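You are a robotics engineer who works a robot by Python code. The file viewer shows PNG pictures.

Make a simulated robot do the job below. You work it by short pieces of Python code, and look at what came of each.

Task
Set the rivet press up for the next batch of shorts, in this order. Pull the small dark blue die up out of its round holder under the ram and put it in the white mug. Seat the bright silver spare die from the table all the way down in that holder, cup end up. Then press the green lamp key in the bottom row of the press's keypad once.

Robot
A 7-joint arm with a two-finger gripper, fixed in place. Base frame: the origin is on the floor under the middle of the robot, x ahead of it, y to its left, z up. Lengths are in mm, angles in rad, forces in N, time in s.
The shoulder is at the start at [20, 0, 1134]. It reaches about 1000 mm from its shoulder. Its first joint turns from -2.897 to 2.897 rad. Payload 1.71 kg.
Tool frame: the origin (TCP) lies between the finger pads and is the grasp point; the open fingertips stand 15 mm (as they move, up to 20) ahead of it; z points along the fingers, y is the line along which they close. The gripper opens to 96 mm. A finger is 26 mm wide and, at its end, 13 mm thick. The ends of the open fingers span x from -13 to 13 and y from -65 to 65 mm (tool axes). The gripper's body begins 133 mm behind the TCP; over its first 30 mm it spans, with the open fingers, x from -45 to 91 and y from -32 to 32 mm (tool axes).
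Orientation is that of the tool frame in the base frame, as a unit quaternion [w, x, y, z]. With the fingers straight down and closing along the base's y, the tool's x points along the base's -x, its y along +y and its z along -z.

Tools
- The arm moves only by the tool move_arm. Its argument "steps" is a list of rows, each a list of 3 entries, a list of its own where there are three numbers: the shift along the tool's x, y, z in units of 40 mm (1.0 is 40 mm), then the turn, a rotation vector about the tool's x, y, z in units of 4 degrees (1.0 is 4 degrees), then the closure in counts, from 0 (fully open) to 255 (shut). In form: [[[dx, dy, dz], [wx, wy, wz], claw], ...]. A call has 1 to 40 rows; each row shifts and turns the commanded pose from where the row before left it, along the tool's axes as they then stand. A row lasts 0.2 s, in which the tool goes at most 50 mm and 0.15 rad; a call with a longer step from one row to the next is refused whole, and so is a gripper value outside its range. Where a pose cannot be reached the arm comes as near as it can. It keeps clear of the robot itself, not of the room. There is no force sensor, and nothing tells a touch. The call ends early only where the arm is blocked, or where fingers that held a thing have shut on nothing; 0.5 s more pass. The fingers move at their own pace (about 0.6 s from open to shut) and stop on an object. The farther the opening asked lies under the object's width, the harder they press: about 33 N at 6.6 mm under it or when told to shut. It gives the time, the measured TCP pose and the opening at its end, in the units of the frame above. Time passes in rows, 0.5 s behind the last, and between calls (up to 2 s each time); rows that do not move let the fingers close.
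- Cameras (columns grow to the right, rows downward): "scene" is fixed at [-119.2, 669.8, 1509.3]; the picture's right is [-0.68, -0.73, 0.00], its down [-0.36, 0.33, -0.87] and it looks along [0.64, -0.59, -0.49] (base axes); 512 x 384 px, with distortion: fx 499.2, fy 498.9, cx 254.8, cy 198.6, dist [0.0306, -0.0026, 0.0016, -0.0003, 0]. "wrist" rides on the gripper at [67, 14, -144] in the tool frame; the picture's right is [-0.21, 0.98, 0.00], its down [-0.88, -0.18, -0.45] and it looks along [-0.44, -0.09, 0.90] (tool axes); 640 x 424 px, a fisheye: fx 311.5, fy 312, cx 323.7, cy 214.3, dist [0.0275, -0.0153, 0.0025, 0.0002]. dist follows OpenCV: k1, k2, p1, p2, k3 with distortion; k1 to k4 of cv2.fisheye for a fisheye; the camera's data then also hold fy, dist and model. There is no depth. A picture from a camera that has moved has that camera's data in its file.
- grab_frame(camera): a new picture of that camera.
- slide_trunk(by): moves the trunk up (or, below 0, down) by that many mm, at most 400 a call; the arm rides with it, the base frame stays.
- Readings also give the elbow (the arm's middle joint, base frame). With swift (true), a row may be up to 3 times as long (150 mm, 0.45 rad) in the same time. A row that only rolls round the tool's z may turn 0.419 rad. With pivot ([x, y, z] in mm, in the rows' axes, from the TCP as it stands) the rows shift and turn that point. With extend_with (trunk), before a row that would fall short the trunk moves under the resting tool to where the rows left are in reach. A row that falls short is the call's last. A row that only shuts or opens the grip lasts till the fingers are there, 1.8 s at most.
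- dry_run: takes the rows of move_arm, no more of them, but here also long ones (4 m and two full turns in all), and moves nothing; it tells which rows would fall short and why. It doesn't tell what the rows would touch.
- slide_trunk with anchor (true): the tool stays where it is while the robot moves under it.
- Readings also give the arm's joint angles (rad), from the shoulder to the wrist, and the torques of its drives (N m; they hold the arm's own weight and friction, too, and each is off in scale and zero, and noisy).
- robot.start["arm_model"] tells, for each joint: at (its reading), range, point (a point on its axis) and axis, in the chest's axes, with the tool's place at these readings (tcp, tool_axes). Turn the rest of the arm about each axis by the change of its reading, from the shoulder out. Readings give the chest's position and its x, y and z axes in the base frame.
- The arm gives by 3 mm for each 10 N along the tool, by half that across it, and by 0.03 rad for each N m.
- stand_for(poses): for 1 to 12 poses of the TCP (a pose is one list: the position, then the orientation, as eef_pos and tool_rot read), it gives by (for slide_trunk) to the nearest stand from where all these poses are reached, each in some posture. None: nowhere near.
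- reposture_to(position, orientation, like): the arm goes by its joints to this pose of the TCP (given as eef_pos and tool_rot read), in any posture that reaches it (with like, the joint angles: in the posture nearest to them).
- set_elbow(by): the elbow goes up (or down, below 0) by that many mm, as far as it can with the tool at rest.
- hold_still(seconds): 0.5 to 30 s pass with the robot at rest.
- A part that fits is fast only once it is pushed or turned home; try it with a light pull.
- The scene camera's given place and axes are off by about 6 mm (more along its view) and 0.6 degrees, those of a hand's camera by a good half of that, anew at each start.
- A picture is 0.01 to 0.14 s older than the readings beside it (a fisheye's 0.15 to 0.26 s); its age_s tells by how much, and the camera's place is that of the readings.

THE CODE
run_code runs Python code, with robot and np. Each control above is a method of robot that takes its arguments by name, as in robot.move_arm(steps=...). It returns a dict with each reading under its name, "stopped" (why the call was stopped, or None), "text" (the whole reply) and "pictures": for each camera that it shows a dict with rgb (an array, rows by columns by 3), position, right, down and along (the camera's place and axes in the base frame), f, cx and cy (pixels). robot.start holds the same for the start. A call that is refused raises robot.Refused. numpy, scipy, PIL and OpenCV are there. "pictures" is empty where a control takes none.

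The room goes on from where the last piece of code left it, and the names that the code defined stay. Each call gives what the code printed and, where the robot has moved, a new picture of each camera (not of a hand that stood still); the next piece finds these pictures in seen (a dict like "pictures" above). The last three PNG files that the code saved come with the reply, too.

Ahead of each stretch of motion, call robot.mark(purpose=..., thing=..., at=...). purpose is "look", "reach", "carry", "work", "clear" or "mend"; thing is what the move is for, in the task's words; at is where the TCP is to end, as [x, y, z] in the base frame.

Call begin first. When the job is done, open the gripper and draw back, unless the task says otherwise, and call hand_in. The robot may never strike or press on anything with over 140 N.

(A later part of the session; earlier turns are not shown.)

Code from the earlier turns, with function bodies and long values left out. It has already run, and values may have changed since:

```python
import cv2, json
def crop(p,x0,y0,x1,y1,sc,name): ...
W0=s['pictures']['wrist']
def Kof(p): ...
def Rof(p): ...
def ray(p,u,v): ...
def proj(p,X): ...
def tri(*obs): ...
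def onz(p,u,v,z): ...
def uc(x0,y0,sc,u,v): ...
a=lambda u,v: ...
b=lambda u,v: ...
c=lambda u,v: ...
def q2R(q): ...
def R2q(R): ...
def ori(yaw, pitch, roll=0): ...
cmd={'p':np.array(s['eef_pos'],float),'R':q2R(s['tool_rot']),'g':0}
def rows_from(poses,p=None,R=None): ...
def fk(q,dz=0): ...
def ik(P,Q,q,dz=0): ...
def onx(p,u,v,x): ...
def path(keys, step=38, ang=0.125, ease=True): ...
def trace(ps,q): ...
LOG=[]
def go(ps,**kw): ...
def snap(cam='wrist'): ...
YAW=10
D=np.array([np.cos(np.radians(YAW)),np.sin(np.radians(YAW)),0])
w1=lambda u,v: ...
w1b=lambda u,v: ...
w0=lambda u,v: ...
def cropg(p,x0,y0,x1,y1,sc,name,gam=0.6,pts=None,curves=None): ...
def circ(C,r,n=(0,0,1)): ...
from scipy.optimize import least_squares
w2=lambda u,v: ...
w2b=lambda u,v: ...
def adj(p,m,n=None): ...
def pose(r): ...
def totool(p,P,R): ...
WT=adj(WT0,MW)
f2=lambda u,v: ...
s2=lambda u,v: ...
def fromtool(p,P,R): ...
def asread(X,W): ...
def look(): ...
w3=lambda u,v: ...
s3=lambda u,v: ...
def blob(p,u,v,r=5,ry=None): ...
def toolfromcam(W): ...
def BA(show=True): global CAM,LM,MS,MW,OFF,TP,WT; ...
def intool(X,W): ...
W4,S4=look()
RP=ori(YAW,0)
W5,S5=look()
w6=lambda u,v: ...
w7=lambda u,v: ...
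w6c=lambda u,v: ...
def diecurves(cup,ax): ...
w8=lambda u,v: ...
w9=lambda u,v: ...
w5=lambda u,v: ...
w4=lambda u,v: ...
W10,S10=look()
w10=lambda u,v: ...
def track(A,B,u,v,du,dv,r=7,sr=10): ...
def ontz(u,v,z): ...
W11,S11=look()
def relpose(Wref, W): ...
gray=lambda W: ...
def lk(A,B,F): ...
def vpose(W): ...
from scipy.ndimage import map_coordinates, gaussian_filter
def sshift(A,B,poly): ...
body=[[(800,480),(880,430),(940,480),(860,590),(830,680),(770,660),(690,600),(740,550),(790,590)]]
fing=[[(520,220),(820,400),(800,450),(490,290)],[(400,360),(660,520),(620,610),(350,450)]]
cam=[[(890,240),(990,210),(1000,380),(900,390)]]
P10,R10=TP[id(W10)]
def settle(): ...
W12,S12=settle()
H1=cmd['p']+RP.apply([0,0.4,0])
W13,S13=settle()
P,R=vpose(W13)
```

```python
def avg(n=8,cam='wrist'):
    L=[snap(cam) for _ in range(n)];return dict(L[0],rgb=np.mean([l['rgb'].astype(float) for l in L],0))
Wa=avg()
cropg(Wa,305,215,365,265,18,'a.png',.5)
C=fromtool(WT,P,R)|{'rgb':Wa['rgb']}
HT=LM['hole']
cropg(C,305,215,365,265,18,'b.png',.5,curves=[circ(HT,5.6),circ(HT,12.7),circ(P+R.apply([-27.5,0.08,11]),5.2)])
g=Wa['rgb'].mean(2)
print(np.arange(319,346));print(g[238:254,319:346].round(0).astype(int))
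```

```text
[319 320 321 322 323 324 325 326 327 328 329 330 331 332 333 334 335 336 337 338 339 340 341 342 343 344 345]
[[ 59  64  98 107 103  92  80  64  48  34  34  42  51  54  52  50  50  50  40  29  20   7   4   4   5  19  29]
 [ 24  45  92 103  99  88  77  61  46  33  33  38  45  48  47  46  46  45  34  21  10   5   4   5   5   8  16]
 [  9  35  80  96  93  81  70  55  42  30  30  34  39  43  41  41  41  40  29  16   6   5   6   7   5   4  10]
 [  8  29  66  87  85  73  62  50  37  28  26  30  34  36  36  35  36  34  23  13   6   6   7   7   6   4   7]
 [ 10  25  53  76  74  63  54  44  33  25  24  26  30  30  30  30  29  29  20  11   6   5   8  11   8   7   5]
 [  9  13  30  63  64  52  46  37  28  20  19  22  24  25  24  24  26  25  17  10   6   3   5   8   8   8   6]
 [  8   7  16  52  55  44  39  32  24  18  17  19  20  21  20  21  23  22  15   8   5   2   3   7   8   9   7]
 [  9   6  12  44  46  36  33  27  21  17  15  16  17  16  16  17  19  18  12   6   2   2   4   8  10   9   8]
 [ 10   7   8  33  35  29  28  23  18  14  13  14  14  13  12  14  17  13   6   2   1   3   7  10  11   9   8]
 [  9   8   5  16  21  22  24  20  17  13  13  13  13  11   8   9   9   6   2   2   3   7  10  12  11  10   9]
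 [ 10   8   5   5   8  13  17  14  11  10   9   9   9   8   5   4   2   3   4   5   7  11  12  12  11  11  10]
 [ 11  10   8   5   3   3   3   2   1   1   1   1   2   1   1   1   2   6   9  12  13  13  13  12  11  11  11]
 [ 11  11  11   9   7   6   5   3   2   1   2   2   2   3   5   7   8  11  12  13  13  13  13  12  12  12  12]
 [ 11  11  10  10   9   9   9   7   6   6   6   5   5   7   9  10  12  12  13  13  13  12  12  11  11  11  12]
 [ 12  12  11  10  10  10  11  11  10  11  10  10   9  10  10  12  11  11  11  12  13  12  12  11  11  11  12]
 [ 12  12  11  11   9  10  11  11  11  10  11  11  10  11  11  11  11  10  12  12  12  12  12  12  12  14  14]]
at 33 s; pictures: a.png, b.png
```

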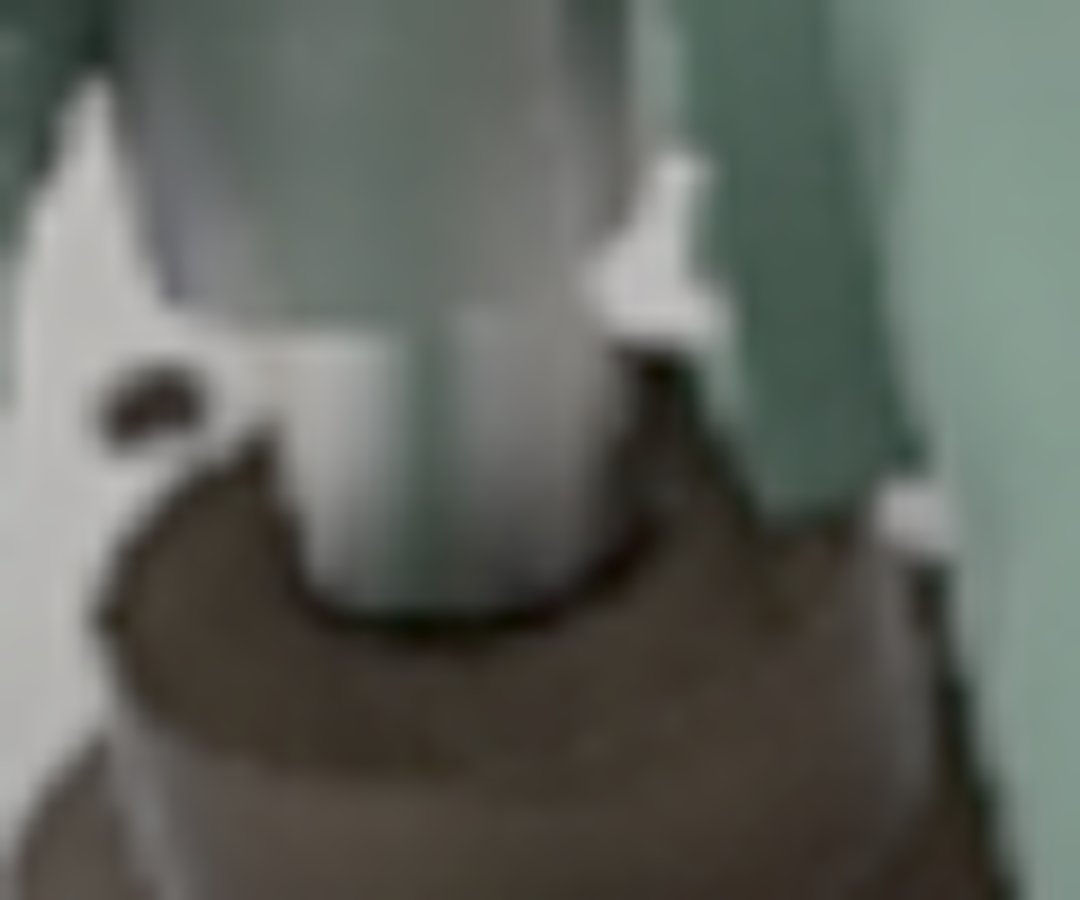

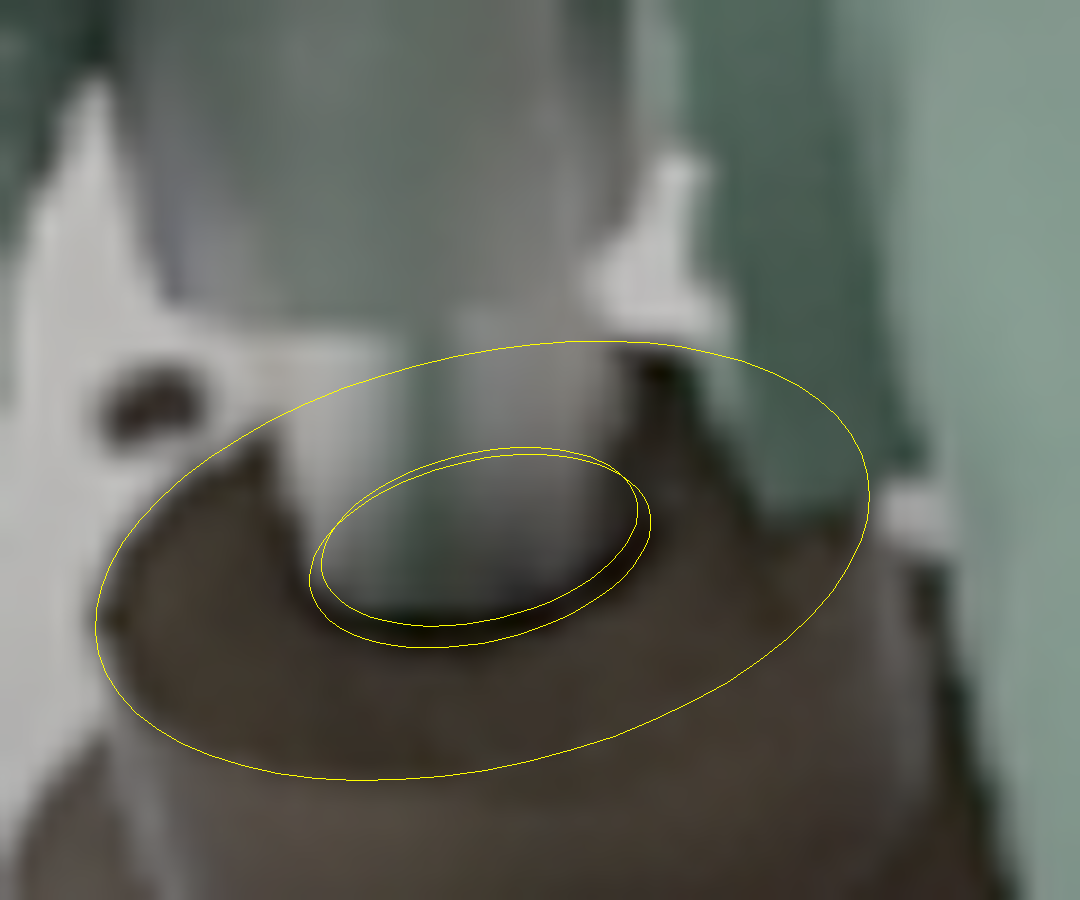

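```python
B=cmd['p'].copy();B[2]=0;H2=B-1.1*D
robot.mark(purpose='mend',thing='bright silver spare die',at=(H2+[0,0,823]).tolist())
r=go([(B-.3*D+[0,0,825],RP,255),(B-.8*D+[0,0,826.4],RP,255),(H2+[0,0,826.4],RP,255),(H2+[0,0,825],RP,255),(H2+[0,0,823],RP,255)]);W14,S14=settle()
P,R=vpose(W14)
cropg(avg(),305,215,365,265,18,'a.png',.5)
```

```text
time_s: 33.8
eef_pos: [549.2, 377.8, 824.9]
tool_rot: [-0.06, 0.703, 0.06, 0.706]
finger_gap: 16.3
joint angles: [-0.646, 1.417, 0.293, 1.81, 0.504, -1.803, 2.923]
joint torques: [-0.35, -22.64, 2.38, 0.25, -0.05, 0.29, 0.18]
 stopped None chest [17.5, -0.7, 1130.2] elbow [337.3, 253.7, 1153.9]
cmd [549.66 377.12 823.  ] err [-0.46  0.68  1.9 ] rot err deg [ 0.02 -0.24 -0.26]
34.3 [549.2, 377.8, 824.9] 16.3 [-0.01, -22.97, 2.77, 0.63, -0.01, 0.43, 0.14]
n 176 med 0.16 shift [-0.13 -0.43 -5.09] rot [-0.   -0.33 -0.5 ] hole in tool [-28.19  -0.45  10.69]
at 34 s; pictures: scene, wrist, a.png
```

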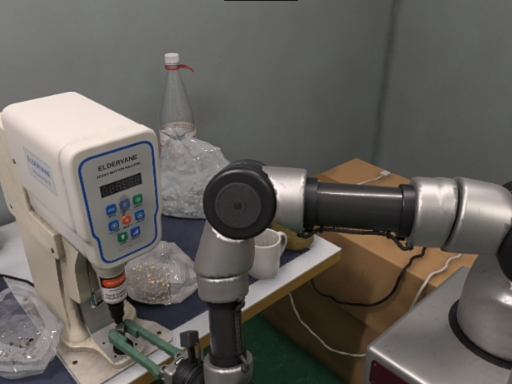

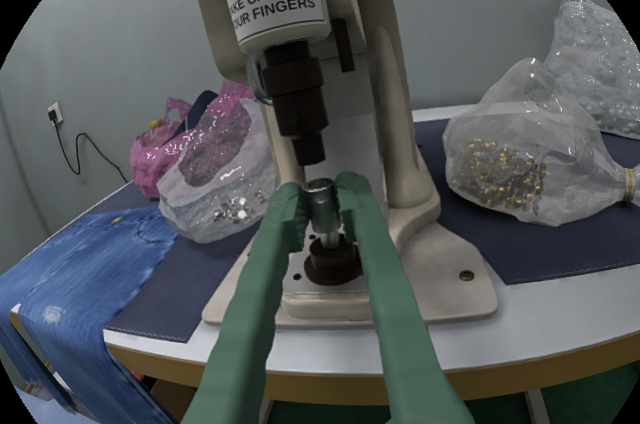

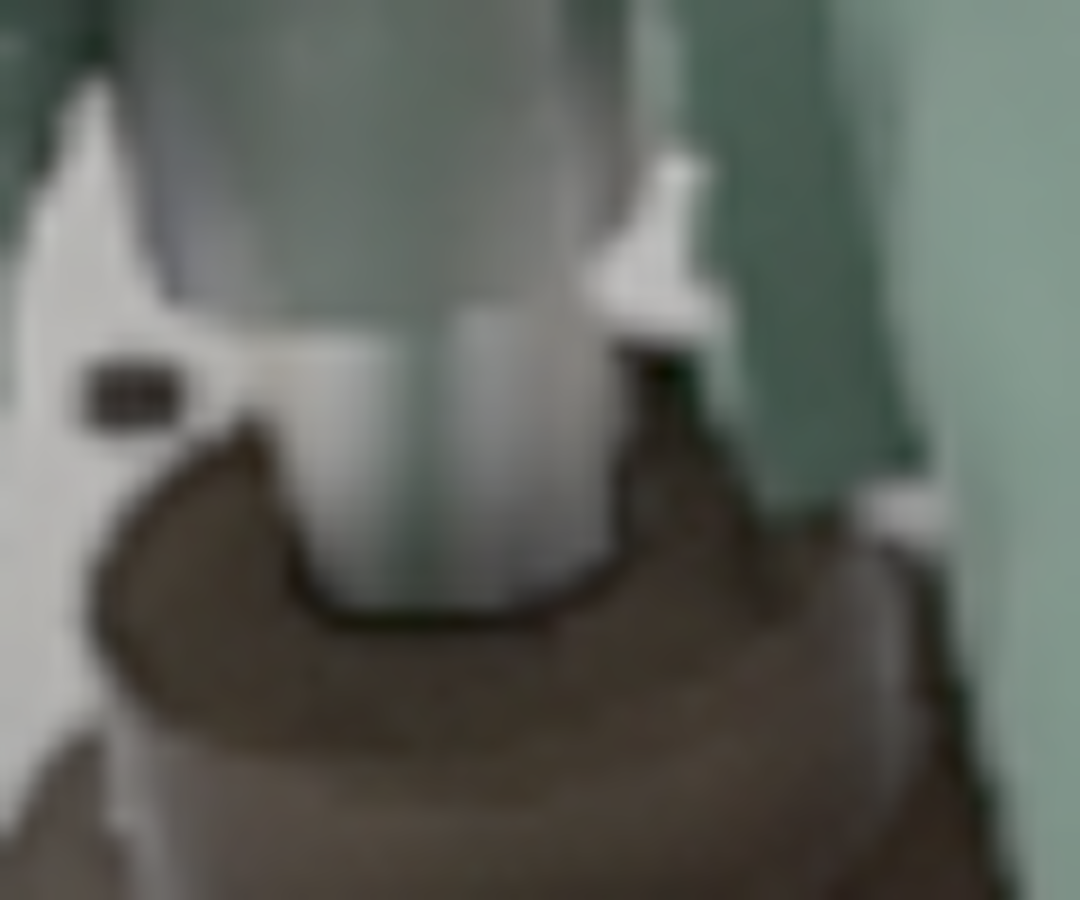

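```python
def edgefit(C,cen,e1,e2,r0,angs,sign,span=1.6):
    g=C['rgb'].astype(float).mean(2);pts=[]
    for an in np.radians(angs):
        X=cen+r0*(np.cos(an)*e1+np.sin(an)*e2);uv=proj(C,X)[0];t=proj(C,X+.1*(-np.sin(an)*e1+np.cos(an)*e2))[0]-uv;n=np.array([t[1],-t[0]]);n/=np.linalg.norm(n)
        if n@(uv-proj(C,cen)[0])<0:n=-n
        ss=np.linspace(-2.5,2.5,101);pr=map_coordinates(g,[uv[1]+ss*n[1],uv[0]+ss*n[0]],order=3);d=np.clip(sign*np.gradient(pr),0,None);d=np.clip(d-.5*d.max(),0,None);k=(d*ss).sum()/d.sum()
        pts.append(uv+k*n)
    pts=np.array(pts);nn=np.cross(e1,e2)
    def rs(x,r=None):
        cu=proj(C,cen+x[0]*e1+x[1]*e2+(r or x[2])*(np.cos(T_)[:,None]*e1+np.sin(T_)[:,None]*e2)).astype(np.float32)
        return np.array([cv2.pointPolygonTest(cu.reshape(-1,1,2),(float(p[0]),float(p[1])),True) for p in pts])
    from scipy.optimize import minimize
    f=minimize(lambda x:(rs(x)**2).sum(),[0.1,0.1,r0],method='Nelder-Mead',options=dict(initial_simplex=np.array([[0,0,r0],[.5,0,r0],[0,.5,r0],[0,0,r0+.3]])))
    return f.x,np.sqrt(f.fun/len(pts))
T_=np.linspace(0,2*np.pi,120);EY=RP.apply([0,1,0]);EZ=D
for W in (W10,W5,W11):
    P,R=vpose(W) if W is not W10 else TP[id(W10)];C=fromtool(WT,P,R)|{'rgb':W['rgb']}
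    print('hole',edgefit(C,HT,EY,EZ,5.5,np.arange(-175,0,6),1))
P,R=vpose(W14);xc=R.inv().apply(HT-P);print('HT in tool at contact',xc)
for W in (W10,W11,W12,W13):
    print('stem',edgefit(WT|{'rgb':W['rgb']},np.array([xc[0],0,11.]),np.array([0,1.,0]),np.array([0,0,1.]),5.1,np.arange(-175,0,6),-1))
print('blue stem',edgefit(WT|{'rgb':W5['rgb']},np.array([xc[0],0,8.5]),np.array([0,1.,0]),np.array([0,0,1.]),5.1,np.arange(-175,0,6),-1))
P,R=vpose(W4);print('HT in tool, blue seated',R.inv().apply(HT-P))
```

```text
hole (array([-0.09,  0.26,  6.09]), np.float64(0.3271795234793943))
n 195 med 0.1 shift [2.93 2.29 0.58] rot [-0.05  0.15 -0.38] hole in tool [-33.77   1.73   7.47]
hole (array([0.06, 0.23, 6.08]), np.float64(0.200040452920365))
n 189 med 0.14 shift [ 0.9  -0.3  -2.72] rot [-0.06  0.01 -0.01] hole in tool [-30.49  -0.42   9.83]
hole (array([0.23, 0.32, 6.12]), np.float64(0.32511015149347494))
n 176 med 0.16 shift [-0.13 -0.43 -5.09] rot [-0.   -0.33 -0.5 ] hole in tool [-28.19  -0.45  10.69]
HT in tool at contact [-27.66  -0.37  11.26]
stem (array([0.05, 1.05, 5.52]), np.float64(0.18502671797021106))
stem (array([-0.25,  0.75,  5.17]), np.float64(0.316335124541588))
stem (array([-0.34,  1.13,  5.34]), np.float64(0.3662200072170629))
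stem (array([-0.75,  0.84,  4.85]), np.float64(0.22381492166780492))
blue stem (array([-0.05,  1.41,  5.73]), np.float64(0.16637302708475957))
n 198 med 0.05 shift [  2.21   0.78 -17.54] rot [-0.04  0.17 -0.44] hole in tool [-15.65   0.37   8.38]
HT in tool, blue seated [-15.12   0.45   8.94]
at 34 s; pictures: none, as the robot has not moved
```

```python
B=cmd['p'].copy();B[2]=0;dv=-0.9*D-0.45*EY;H3=B+dv
r=go([(B+.3*dv+[0,0,825.2],RP,255),(B+.7*dv+[0,0,825.2],RP,255),(H3+[0,0,825.2],RP,255),(H3+[0,0,824.5],RP,255),(H3+[0,0,822.5],RP,255)]);W15,S15=settle()
P,R=vpose(W15)
cropg(avg(),305,215,365,265,18,'a.png',.5)
```

```text
time_s: 35.6
eef_pos: [547.8, 379.1, 823.7]
tool_rot: [-0.059, 0.705, 0.061, 0.704]
finger_gap: 16.3
joint angles: [-0.648, 1.421, 0.295, 1.81, 0.506, -1.801, 2.922]
joint torques: [-0.63, -27.12, 2.94, -1.15, -0.58, -1.54, 0.17]
 stopped None chest [19.2, 0.4, 1129.0] elbow [337.1, 252.2, 1151.6]
cmd [548.7 377.4 822.5] err [-0.9  1.7  1.2] rot err deg [-0.17  0.07 -0.26]
36.1 [547.8, 379.1, 823.7] 16.3 [-0.5, -27.66, 3.0, -1.01, -0.55, -1.52, 0.12]
n 169 med 0.15 shift [-1.35  0.13 -8.31] rot [-0.08  0.06 -0.45] hole in tool [-24.88   0.32  11.99]
at 36 s; pictures: scene, wrist, a.png
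```

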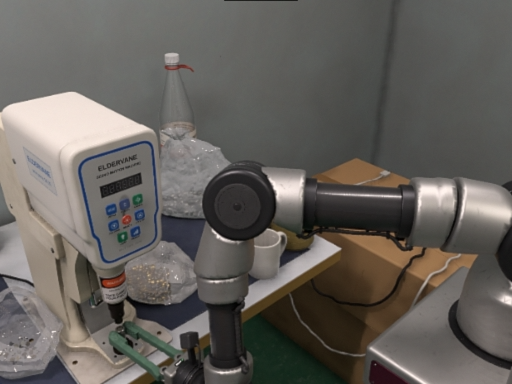

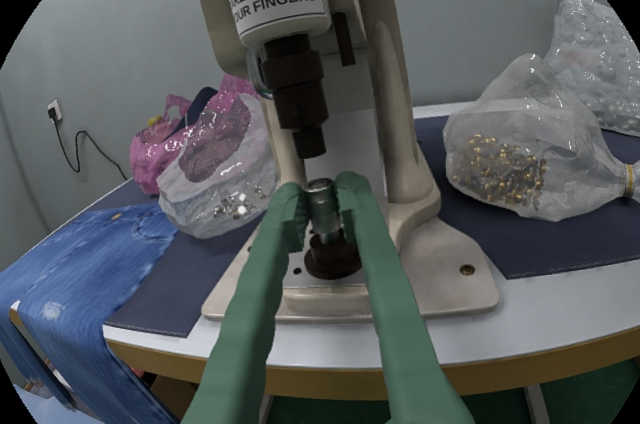

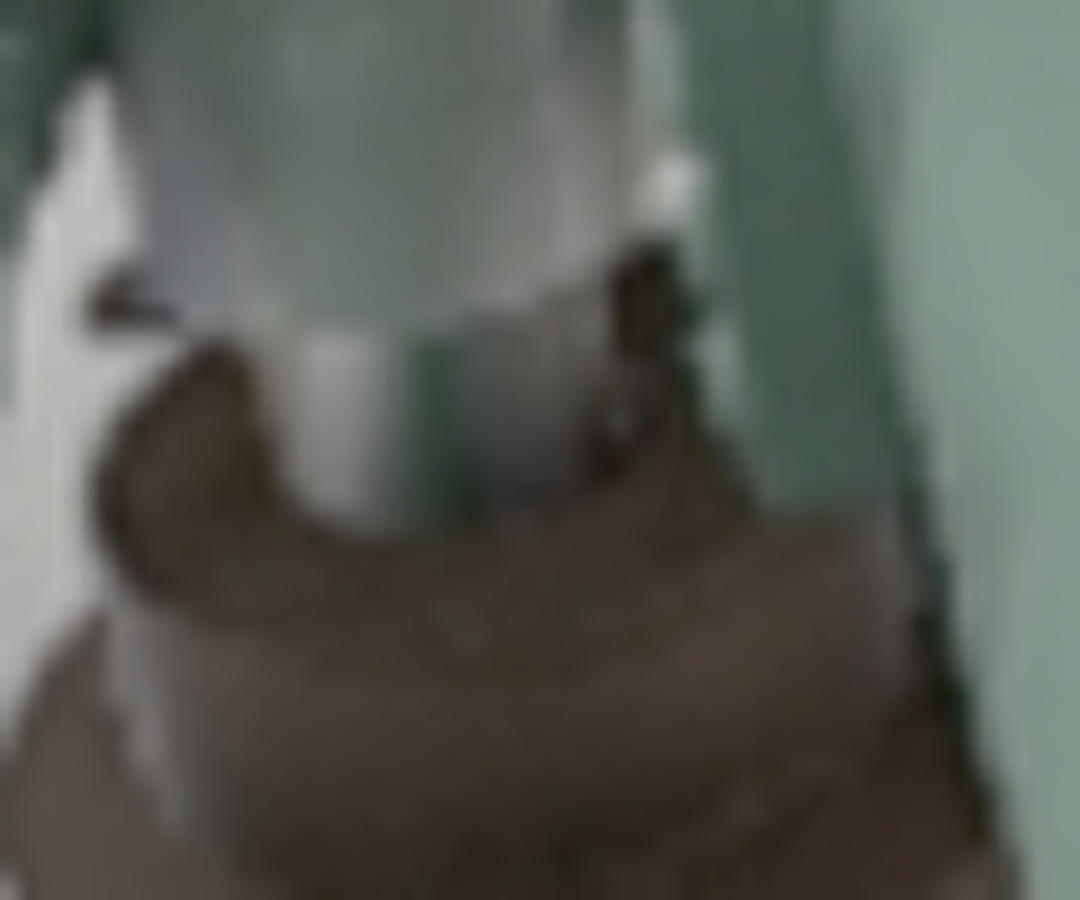

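```python
H4=H3+0.2*EY
robot.mark(purpose='work',thing='bright silver spare die',at=(H4+[0,0,813.5]).tolist())
r=go([(H4+[0,0,z],RP,255) for z in (820,817,814,811,808.5,807)]);W16,S16=settle()
P,R=vpose(W16)
Wa=avg()
cropg(Wa,255,110,395,270,7,'a.png',.6)
C=fromtool(WT,P,R)|{'rgb':Wa['rgb']}
cropg(C,285,165,365,255,12,'b.png',.55,curves=[circ(LM['dietop'],8),circ(HT,8)])
cropg(CAM[id(W4)],285,165,365,255,12,'c.png',.55,curves=[circ(LM['dietop'],8),circ(HT,8)])
```

```text
time_s: 37.4
eef_pos: [547.9, 379.1, 814.0]
tool_rot: [-0.061, 0.7, 0.059, 0.709]
finger_gap: 16.3
joint angles: [-0.649, 1.452, 0.291, 1.777, 0.497, -1.81, 2.923]
joint torques: [-0.65, -16.99, 2.6, 2.03, 0.22, 2.66, 0.16]
 stopped None chest [18.5, -0.5, 1130.3] elbow [331.5, 252.3, 1140.4]
cmd [548.73 377.21 807.  ] err [-0.83  1.89  7.  ] rot err deg [ 0.23 -0.71 -0.26]
37.9 [547.9, 379.1, 814.0] 16.3 [-0.26, -17.38, 2.97, 2.14, 0.24, 2.7, 0.15]
n 173 med 0.15 shift [ -0.96   0.16 -17.53] rot [ 0.2  -0.67 -0.57] hole in tool [-15.82   0.3   11.37]
at 38 s; pictures: scene, wrist, a.png, b.png, c.png
```

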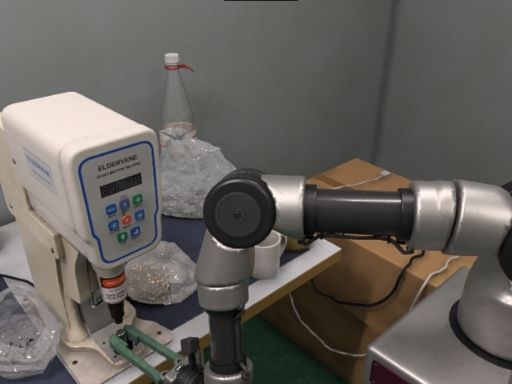

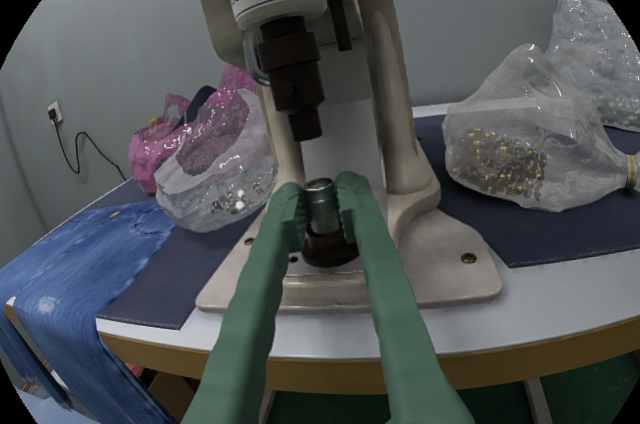

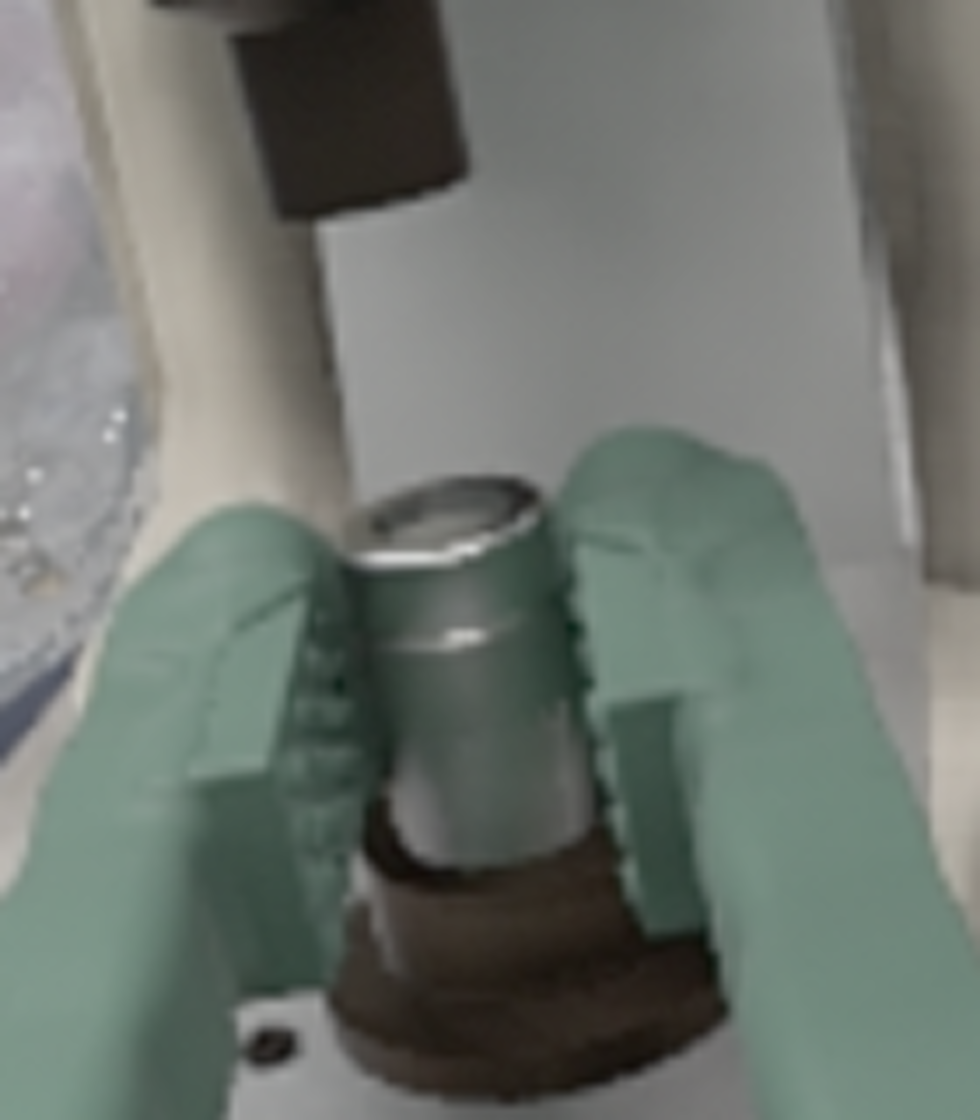

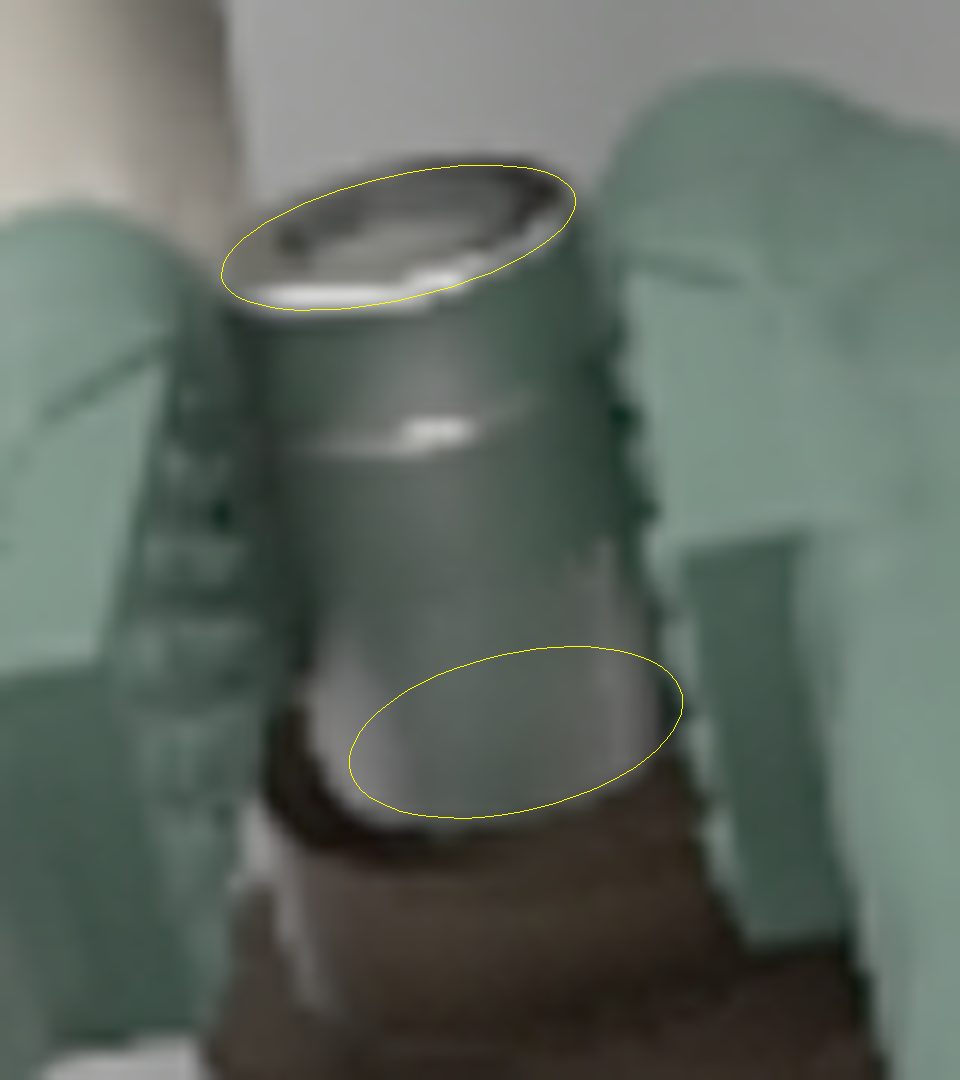

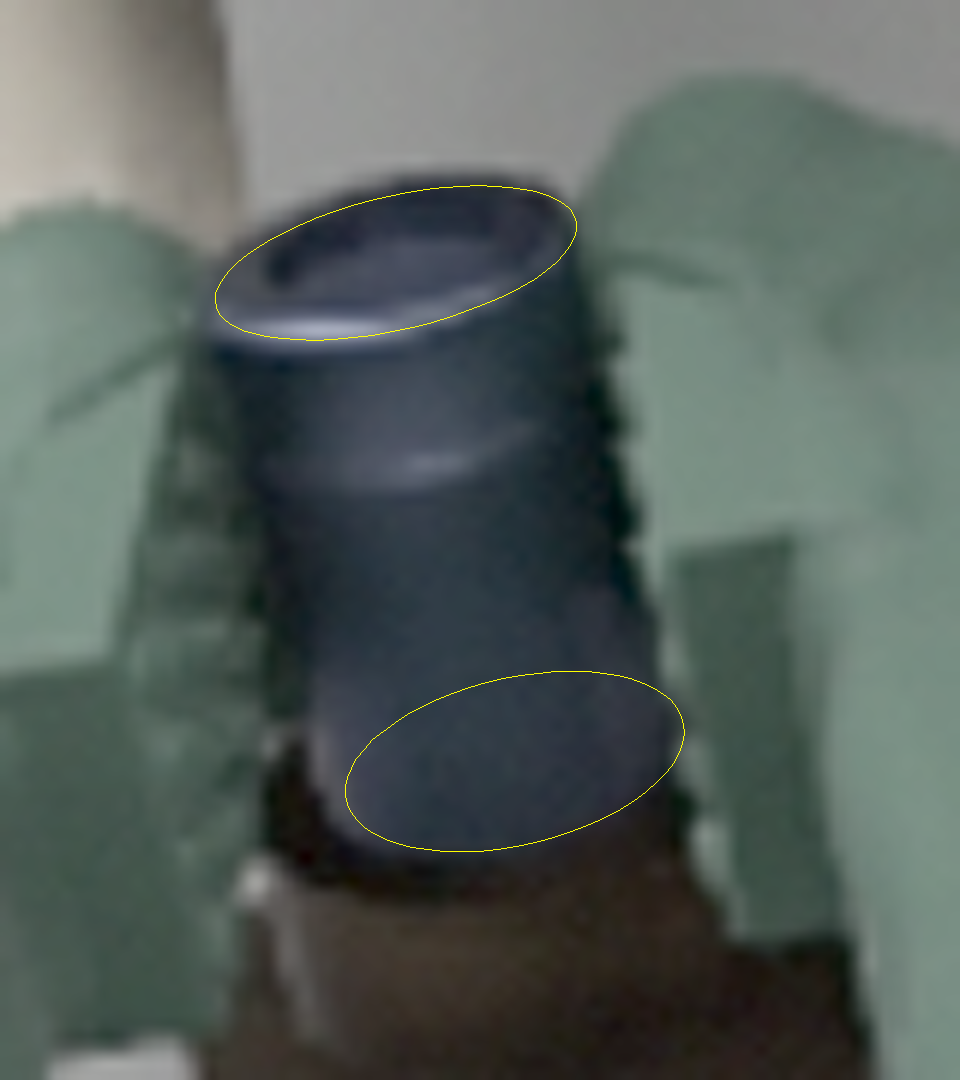

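```python
robot.mark(purpose='work',thing='bright silver spare die',at=(H4+[0,0,815]).tolist())
r=go([(H4+[0,0,z],RP,255) for z in (811,813.5,815)]);W17,S17=settle()
P,R=vpose(W17)
Wa=avg();C=fromtool(WT,P,R)|{'rgb':Wa['rgb']}
cropg(C,285,165,365,255,12,'b.png',.55,curves=[circ(LM['dietop'],8),circ(HT,8)])
```

```text
time_s: 38.6
eef_pos: [548.1, 379.2, 814.2]
tool_rot: [-0.061, 0.704, 0.061, 0.705]
finger_gap: 16.3
joint angles: [-0.646, 1.443, 0.295, 1.787, 0.497, -1.803, 2.92]
joint torques: [-0.2, -27.08, 3.18, -0.35, -0.35, -1.22, 0.09]
 stopped None chest [19.1, -0.1, 1130.4] elbow [338.1, 249.9, 1141.9]
cmd [548.73 377.21 815.  ] err [-0.63  1.99 -0.8 ] rot err deg [ 0.01 -0.08 -0.1 ]
39.1 [548.1, 379.2, 814.3] 16.3 [-0.49, -27.34, 3.01, -0.68, -0.46, -1.42, 0.15]
n 181 med 0.1 shift [ -0.76   0.17 -17.22] rot [-0.05  0.06 -0.45] hole in tool [-15.98   0.27  11.38]
at 39 s; pictures: scene, wrist, b.png
```

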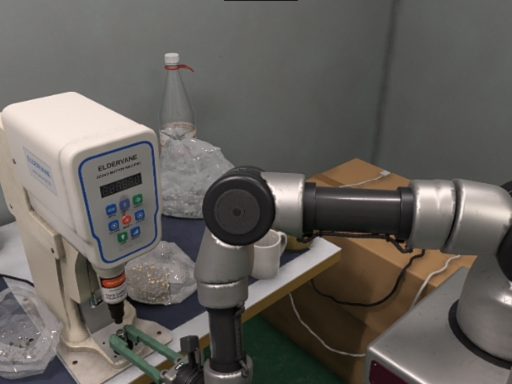

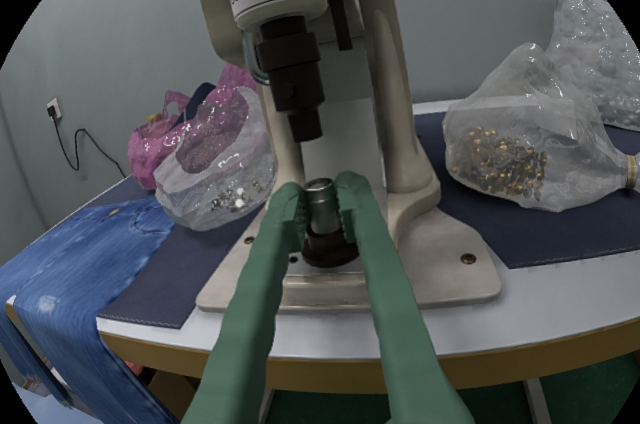

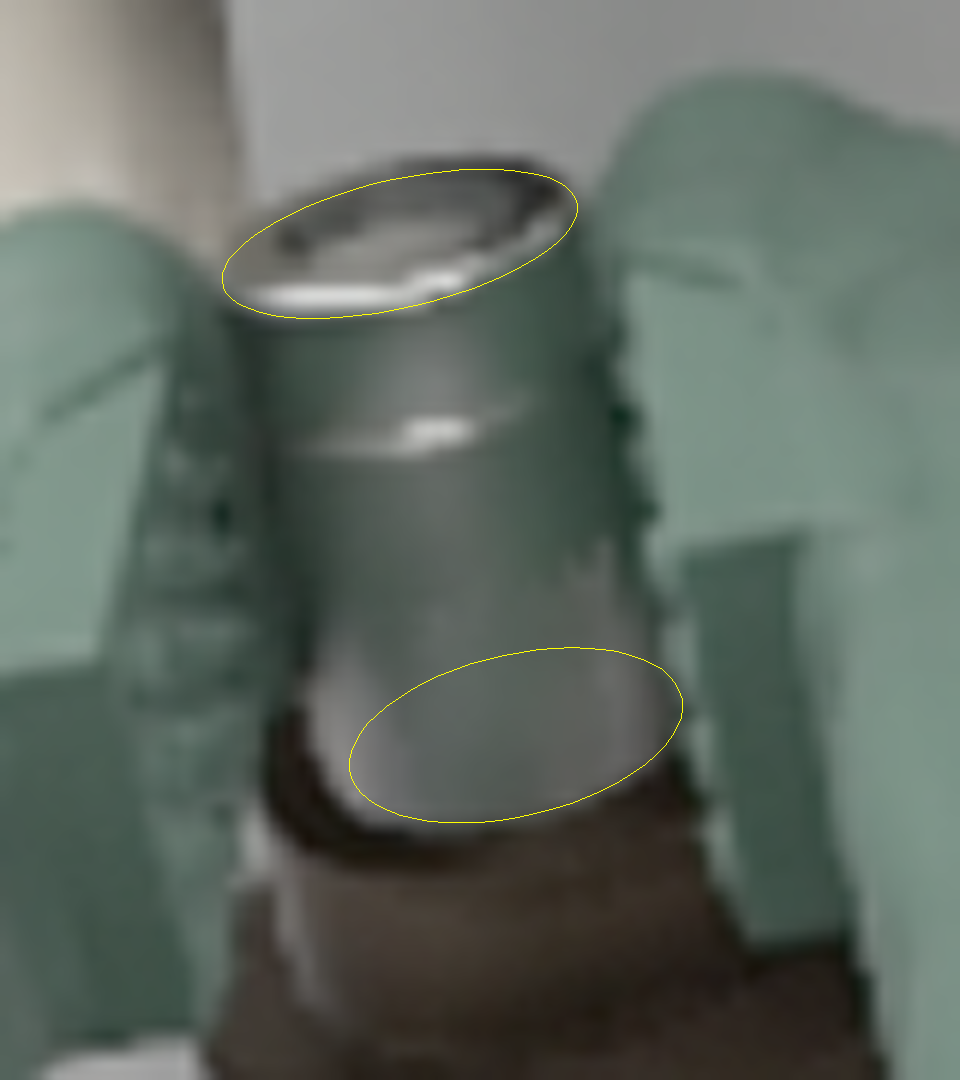

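```python
r=go([(H4+[0,0,816.5],RP,255)]);W18,S18=settle()
P,R=vpose(W18)
```

```text
time_s: 39.6
eef_pos: [549.3, 378.6, 816.9]
tool_rot: [-0.061, 0.705, 0.062, 0.704]
finger_gap: 16.3
joint angles: [-0.646, 1.438, 0.297, 1.794, 0.497, -1.801, 2.92]
joint torques: [-0.33, -27.82, 3.06, -0.87, -0.53, -1.55, 0.11]
 stopped None chest [19.0, -0.1, 1130.6] elbow [336.8, 252.8, 1149.3]
cmd [548.73 377.21 816.5 ] err [0.57 1.39 0.4 ] rot err deg [-0.09  0.07 -0.02]
40.1 [549.3, 378.6, 816.9] 16.3 [-0.47, -27.11, 2.99, -0.87, -0.49, -1.45, 0.12]
n 103 med 0.24 shift [ -0.76   0.13 -14.77] rot [-0.04  0.09 -0.44] hole in tool [-18.43   0.24  11.39]
at 40 s; pictures: scene, wrist
```

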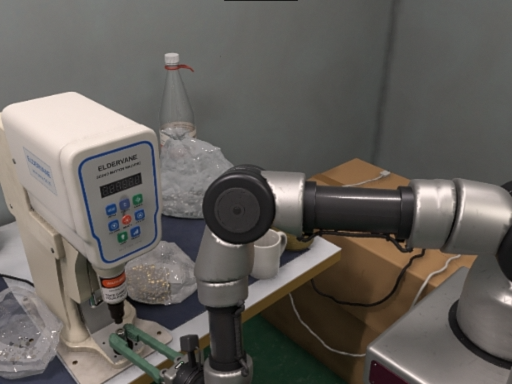

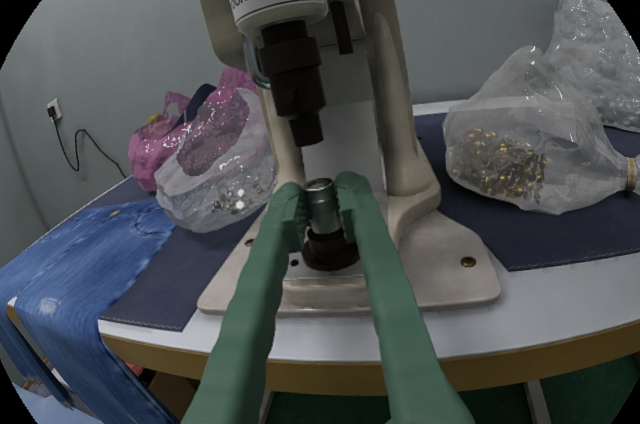

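```python
H5=H4+0.55*EY-0.2*D
robot.mark(purpose='work',thing='bright silver spare die',at=(H5+[0,0,814]).tolist())
r=go([(H5+[0,0,z],RP,255) for z in (820,824,826.8,826.8,825,822.5)]);W19,S19=settle()
P,R=vpose(W19)
```

```text
time_s: 41.5
eef_pos: [547.4, 377.2, 825.8]
tool_rot: [-0.061, 0.703, 0.061, 0.706]
finger_gap: 16.3
joint angles: [-0.641, 1.421, 0.3, 1.813, 0.497, -1.81, 2.918]
joint torques: [-0.57, -21.25, 2.56, 0.55, -0.09, 0.85, 0.16]
 stopped None chest [17.9, -0.8, 1129.2] elbow [334.3, 249.2, 1154.3]
cmd [548.63 376.63 822.5 ] err [-1.23  0.57  3.3 ] rot err deg [ 0.02 -0.24 -0.1 ]
42.0 [547.4, 377.3, 825.8] 16.3 [-0.23, -21.49, 2.91, 0.87, 0.02, 0.95, 0.16]
n 134 med 0.19 shift [-1.59 -1.13 -5.17] rot [-0.01 -0.32 -0.49] hole in tool [-28.11  -0.89  12.25]
at 42 s; pictures: scene, wrist
```

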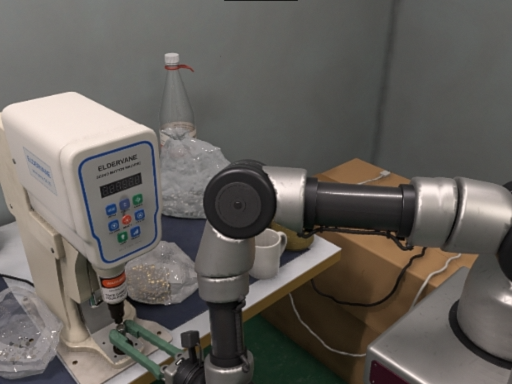

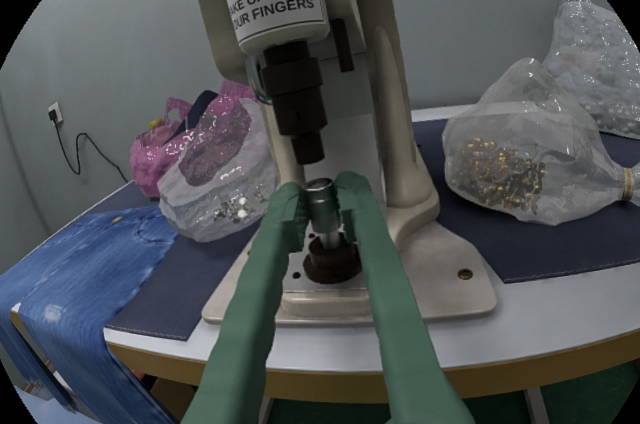

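```python
B=cmd['p'].copy();B[2]=0;dv=0.75*D-1.05*EY;H6=B+dv
robot.mark(purpose='mend',thing='bright silver spare die',at=(H6+[0,0,822.5]).tolist())
r=go([(B+.3*dv+[0,0,825.2],RP,255),(B+.7*dv+[0,0,825.2],RP,255),(H6+[0,0,825.2],RP,255),(H6+[0,0,824.5],RP,255),(H6+[0,0,822.5],RP,255)]);W20,S20=settle()
P,R=vpose(W20)
```

```text
time_s: 43.3
eef_pos: [549.1, 378.7, 822.5]
tool_rot: [-0.06, 0.705, 0.061, 0.704]
finger_gap: 16.3
joint angles: [-0.641, 1.424, 0.302, 1.806, 0.497, -1.803, 2.915]
joint torques: [-0.54, -27.15, 2.71, -1.16, -0.61, -1.49, 0.17]
 stopped None chest [19.5, -0.3, 1129.0] elbow [337.1, 249.0, 1153.7]
cmd [549.19 377.8  822.5 ] err [-0.09  0.9   0.  ] rot err deg [-0.09  0.07 -0.18]
43.8 [549.1, 378.7, 822.5] 16.3 [-0.47, -27.5, 3.03, -0.93, -0.5, -1.49, 0.12]
n 196 med 0.07 shift [-0.33  0.4  -8.9 ] rot [-0.07  0.06 -0.46] hole in tool [-24.3    0.41  10.93]
at 44 s; pictures: scene, wrist
```

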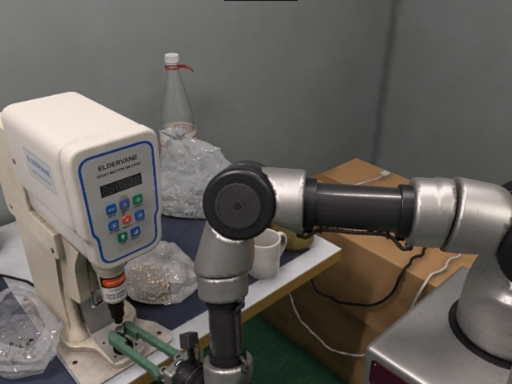

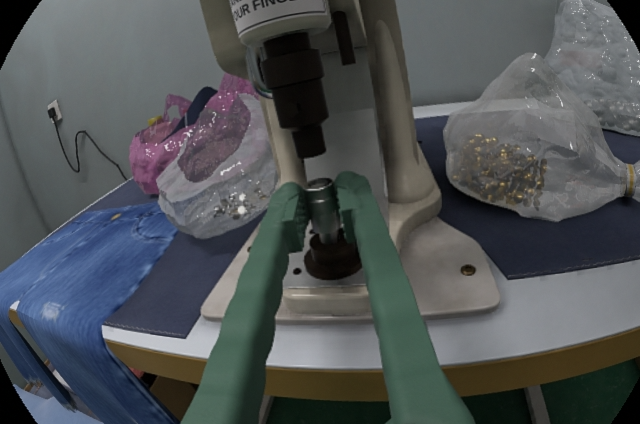

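```python
H7=H6-0.5*D+0.4*EY
robot.mark(purpose='work',thing='bright silver spare die',at=(H7+[0,0,814]).tolist())
r=go([(H7+[0,0,z],RP,255) for z in (819.5,816,813)]);W21,S21=settle();vpose(W21)
r=go([(H7-0.3*D+[0,0,z],RP,255) for z in (809,805,801.5)]);W22,S22=settle()
P,R=vpose(W22)
Wa=avg();C=fromtool(WT,P,R)|{'rgb':Wa['rgb']}
cropg(C,285,165,365,255,12,'b.png',.55,curves=[circ(LM['dietop'],8),circ(HT,8)])
```

```text
time_s: 44.8
eef_pos: [548.8, 377.9, 816.0]
tool_rot: [-0.061, 0.704, 0.061, 0.705]
finger_gap: 16.3
joint angles: [-0.651, 1.438, 0.29, 1.792, 0.501, -1.803, 2.927]
joint torques: [-0.16, -24.06, 2.73, 0.44, -0.04, -0.02, 0.12]
 stopped None chest [19.2, 1.0, 1125.8] elbow [333.9, 252.0, 1141.6]
cmd [548.76 377.32 813.  ] err [0.04 0.58 3.  ] rot err deg [ 0.01 -0.08 -0.1 ]
45.3 [548.8, 377.9, 816.1] 16.3 [-0.07, -24.38, 2.64, 0.03, -0.06, -0.41, 0.1]
n 153 med 0.21 shift [ -0.62   0.09 -17.31] rot [ 0.08 -0.06 -0.44] hole in tool [-15.92   0.19  11.21]
time_s: 46.1
eef_pos: [549.7, 378.6, 811.3]
tool_rot: [-0.062, 0.695, 0.059, 0.713]
finger_gap: 16.3
joint angles: [-0.653, 1.459, 0.286, 1.765, 0.496, -1.817, 2.929]
joint torques: [0.71, -12.9, 2.19, 3.66, 1.1, 4.87, 0.18]
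 stopped None chest [15.8, -0.3, 1126.4] elbow [332.9, 258.3, 1134.6]
cmd [548.47 377.26 801.5 ] err [1.23 1.34 9.8 ] rot err deg [ 0.37 -1.43 -0.18]
46.6 [549.8, 378.6, 811.3] 16.3 [1.2, -12.64, 2.41, 3.58, 1.01, 4.73, 0.18]
n 123 med 0.17 shift [ -0.39  -0.04 -20.18] rot [ 0.4  -1.25 -0.54] hole in tool [-13.28   0.04  10.72]
at 47 s; pictures: scene, wrist, b.png
```

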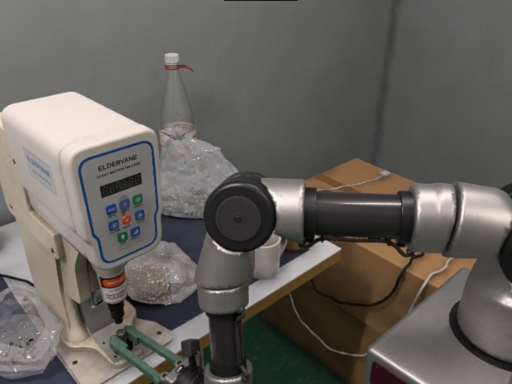

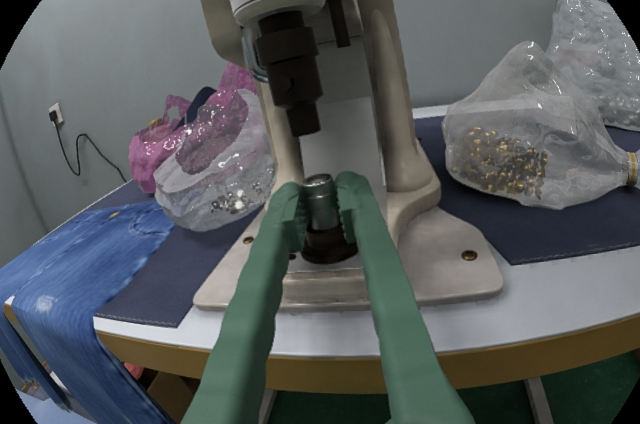

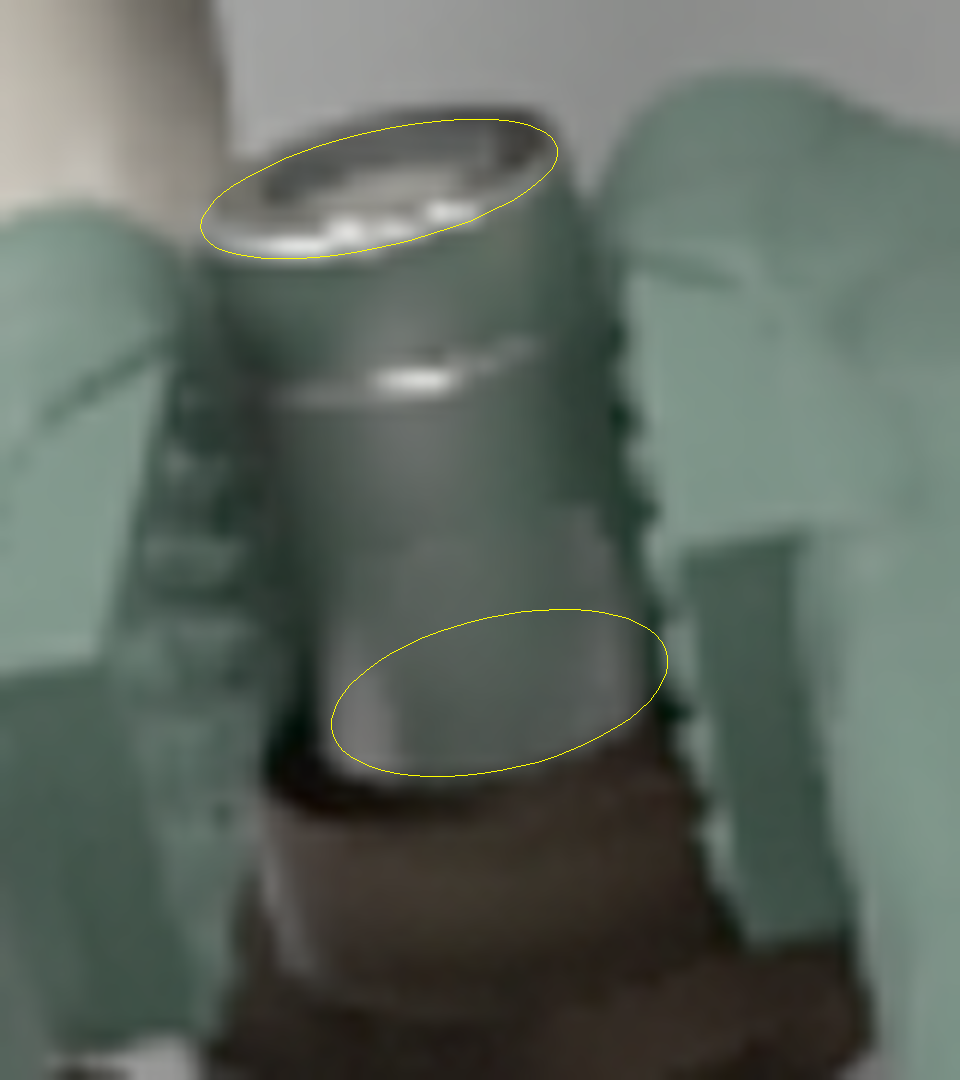

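```python
cs=lambda u,v:(CAM['s'],*c(u,v)[1:]); cb=lambda u,v:(CAM[id(W0)],*b(u,v)[1:])
KG=tri(cs(368,750),cb(1172,133));print(KG,tri(cs(397,627),cb(1200,148)),tri(cs(474,485),cb(1219,163)))
KG=KG[0]
for uv in [(457,712),(305,668),(240,975)]:print(onx(*cs(*uv),KG[0]))
RK=ori(18,20);tip=np.array([8,6,19.])
K1=KG-RK.apply(tip);K0=K1-[35,0,0];print(K0,K1)
U=H7+[0,0,810.5]
rel=[(H7+[0,0,806],RP,255),(U,RP,255),(U,RP,170)]
keys=[(*U,YAW,0,0,170),(*(U-35*D+[0,0,4]),YAW,0,0,170),(455,368,870,12,6,0,190),(412,385,990,16,15,0,255),(*K0,18,20,0,255)]
ps=path(keys,step=36);print(np.array([p[0] for p in ps]).round(0).tolist())
print(robot.dry_run(steps=rows_from(rel+ps+[(K1+[6,0,0],RK,255)]))['text'])
trace(ps[::2]+ps[-1:],np.array(LOG[-1]['joint angles']))
```

```text
(array([ 470.05,  391.39, 1090.23]), array([0.66, 0.66])) (array([ 470.79,  380.02, 1115.54]), array([0.16, 0.16])) (array([ 469.81,  358.6 , 1142.26]), array([0.24, 0.24]))
[ 470.05  369.38 1089.43]
[ 470.05  401.82 1115.07]
[ 470.05  427.15 1048.72]
[ 413.61  390.74 1089.21] [ 448.61  390.74 1089.21]
[[532.0, 374.0, 812.0], [499.0, 370.0, 821.0], [473.0, 369.0, 844.0], [453.0, 368.0, 873.0], [437.0, 371.0, 903.0], [423.0, 377.0, 935.0], [414.0, 382.0, 968.0], [412.0, 386.0, 1002.0], [412.0, 388.0, 1037.0], [413.0, 390.0, 1072.0], [414.0, 391.0, 1089.0]]
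every row is in reach
[532. 374. 812.] [-0.64  1.41  0.31  1.85  0.51 -1.8   2.93] el [ 336.  250. 1161.] wr [271. 328. 837.]
[473. 369. 844.] [-0.66  1.32  0.38  2.06  0.58 -1.89  2.95] el [ 327.  255. 1200.] wr [215. 319. 885.]
[437. 371. 903.] [-0.63  1.13  0.49  2.26  0.66 -1.82  2.9 ] el [ 314.  239. 1275.] wr [186. 313. 970.]
[414. 382. 968.] [-0.59  0.91  0.62  2.36  0.77 -1.67  2.81] el [ 288.  207. 1355.] wr [ 172.  316. 1055.]
[ 412.  388. 1037.] [-0.5   0.68  0.74  2.37  0.88 -1.42  2.66] el [ 248.  153. 1431.] wr [ 178.  317. 1142.]
[ 414.  391. 1089.] [-0.41  0.5   0.82  2.34  0.98 -1.22  2.54] el [ 208.  113. 1474.] wr [ 185.  317. 1204.]
[ 414.  391. 1089.] [-0.41  0.5   0.82  2.34  0.98 -1.22  2.54] el [ 208.  113. 1474.] wr [ 185.  317. 1204.]
at 47 s; pictures: scene, wrist
```

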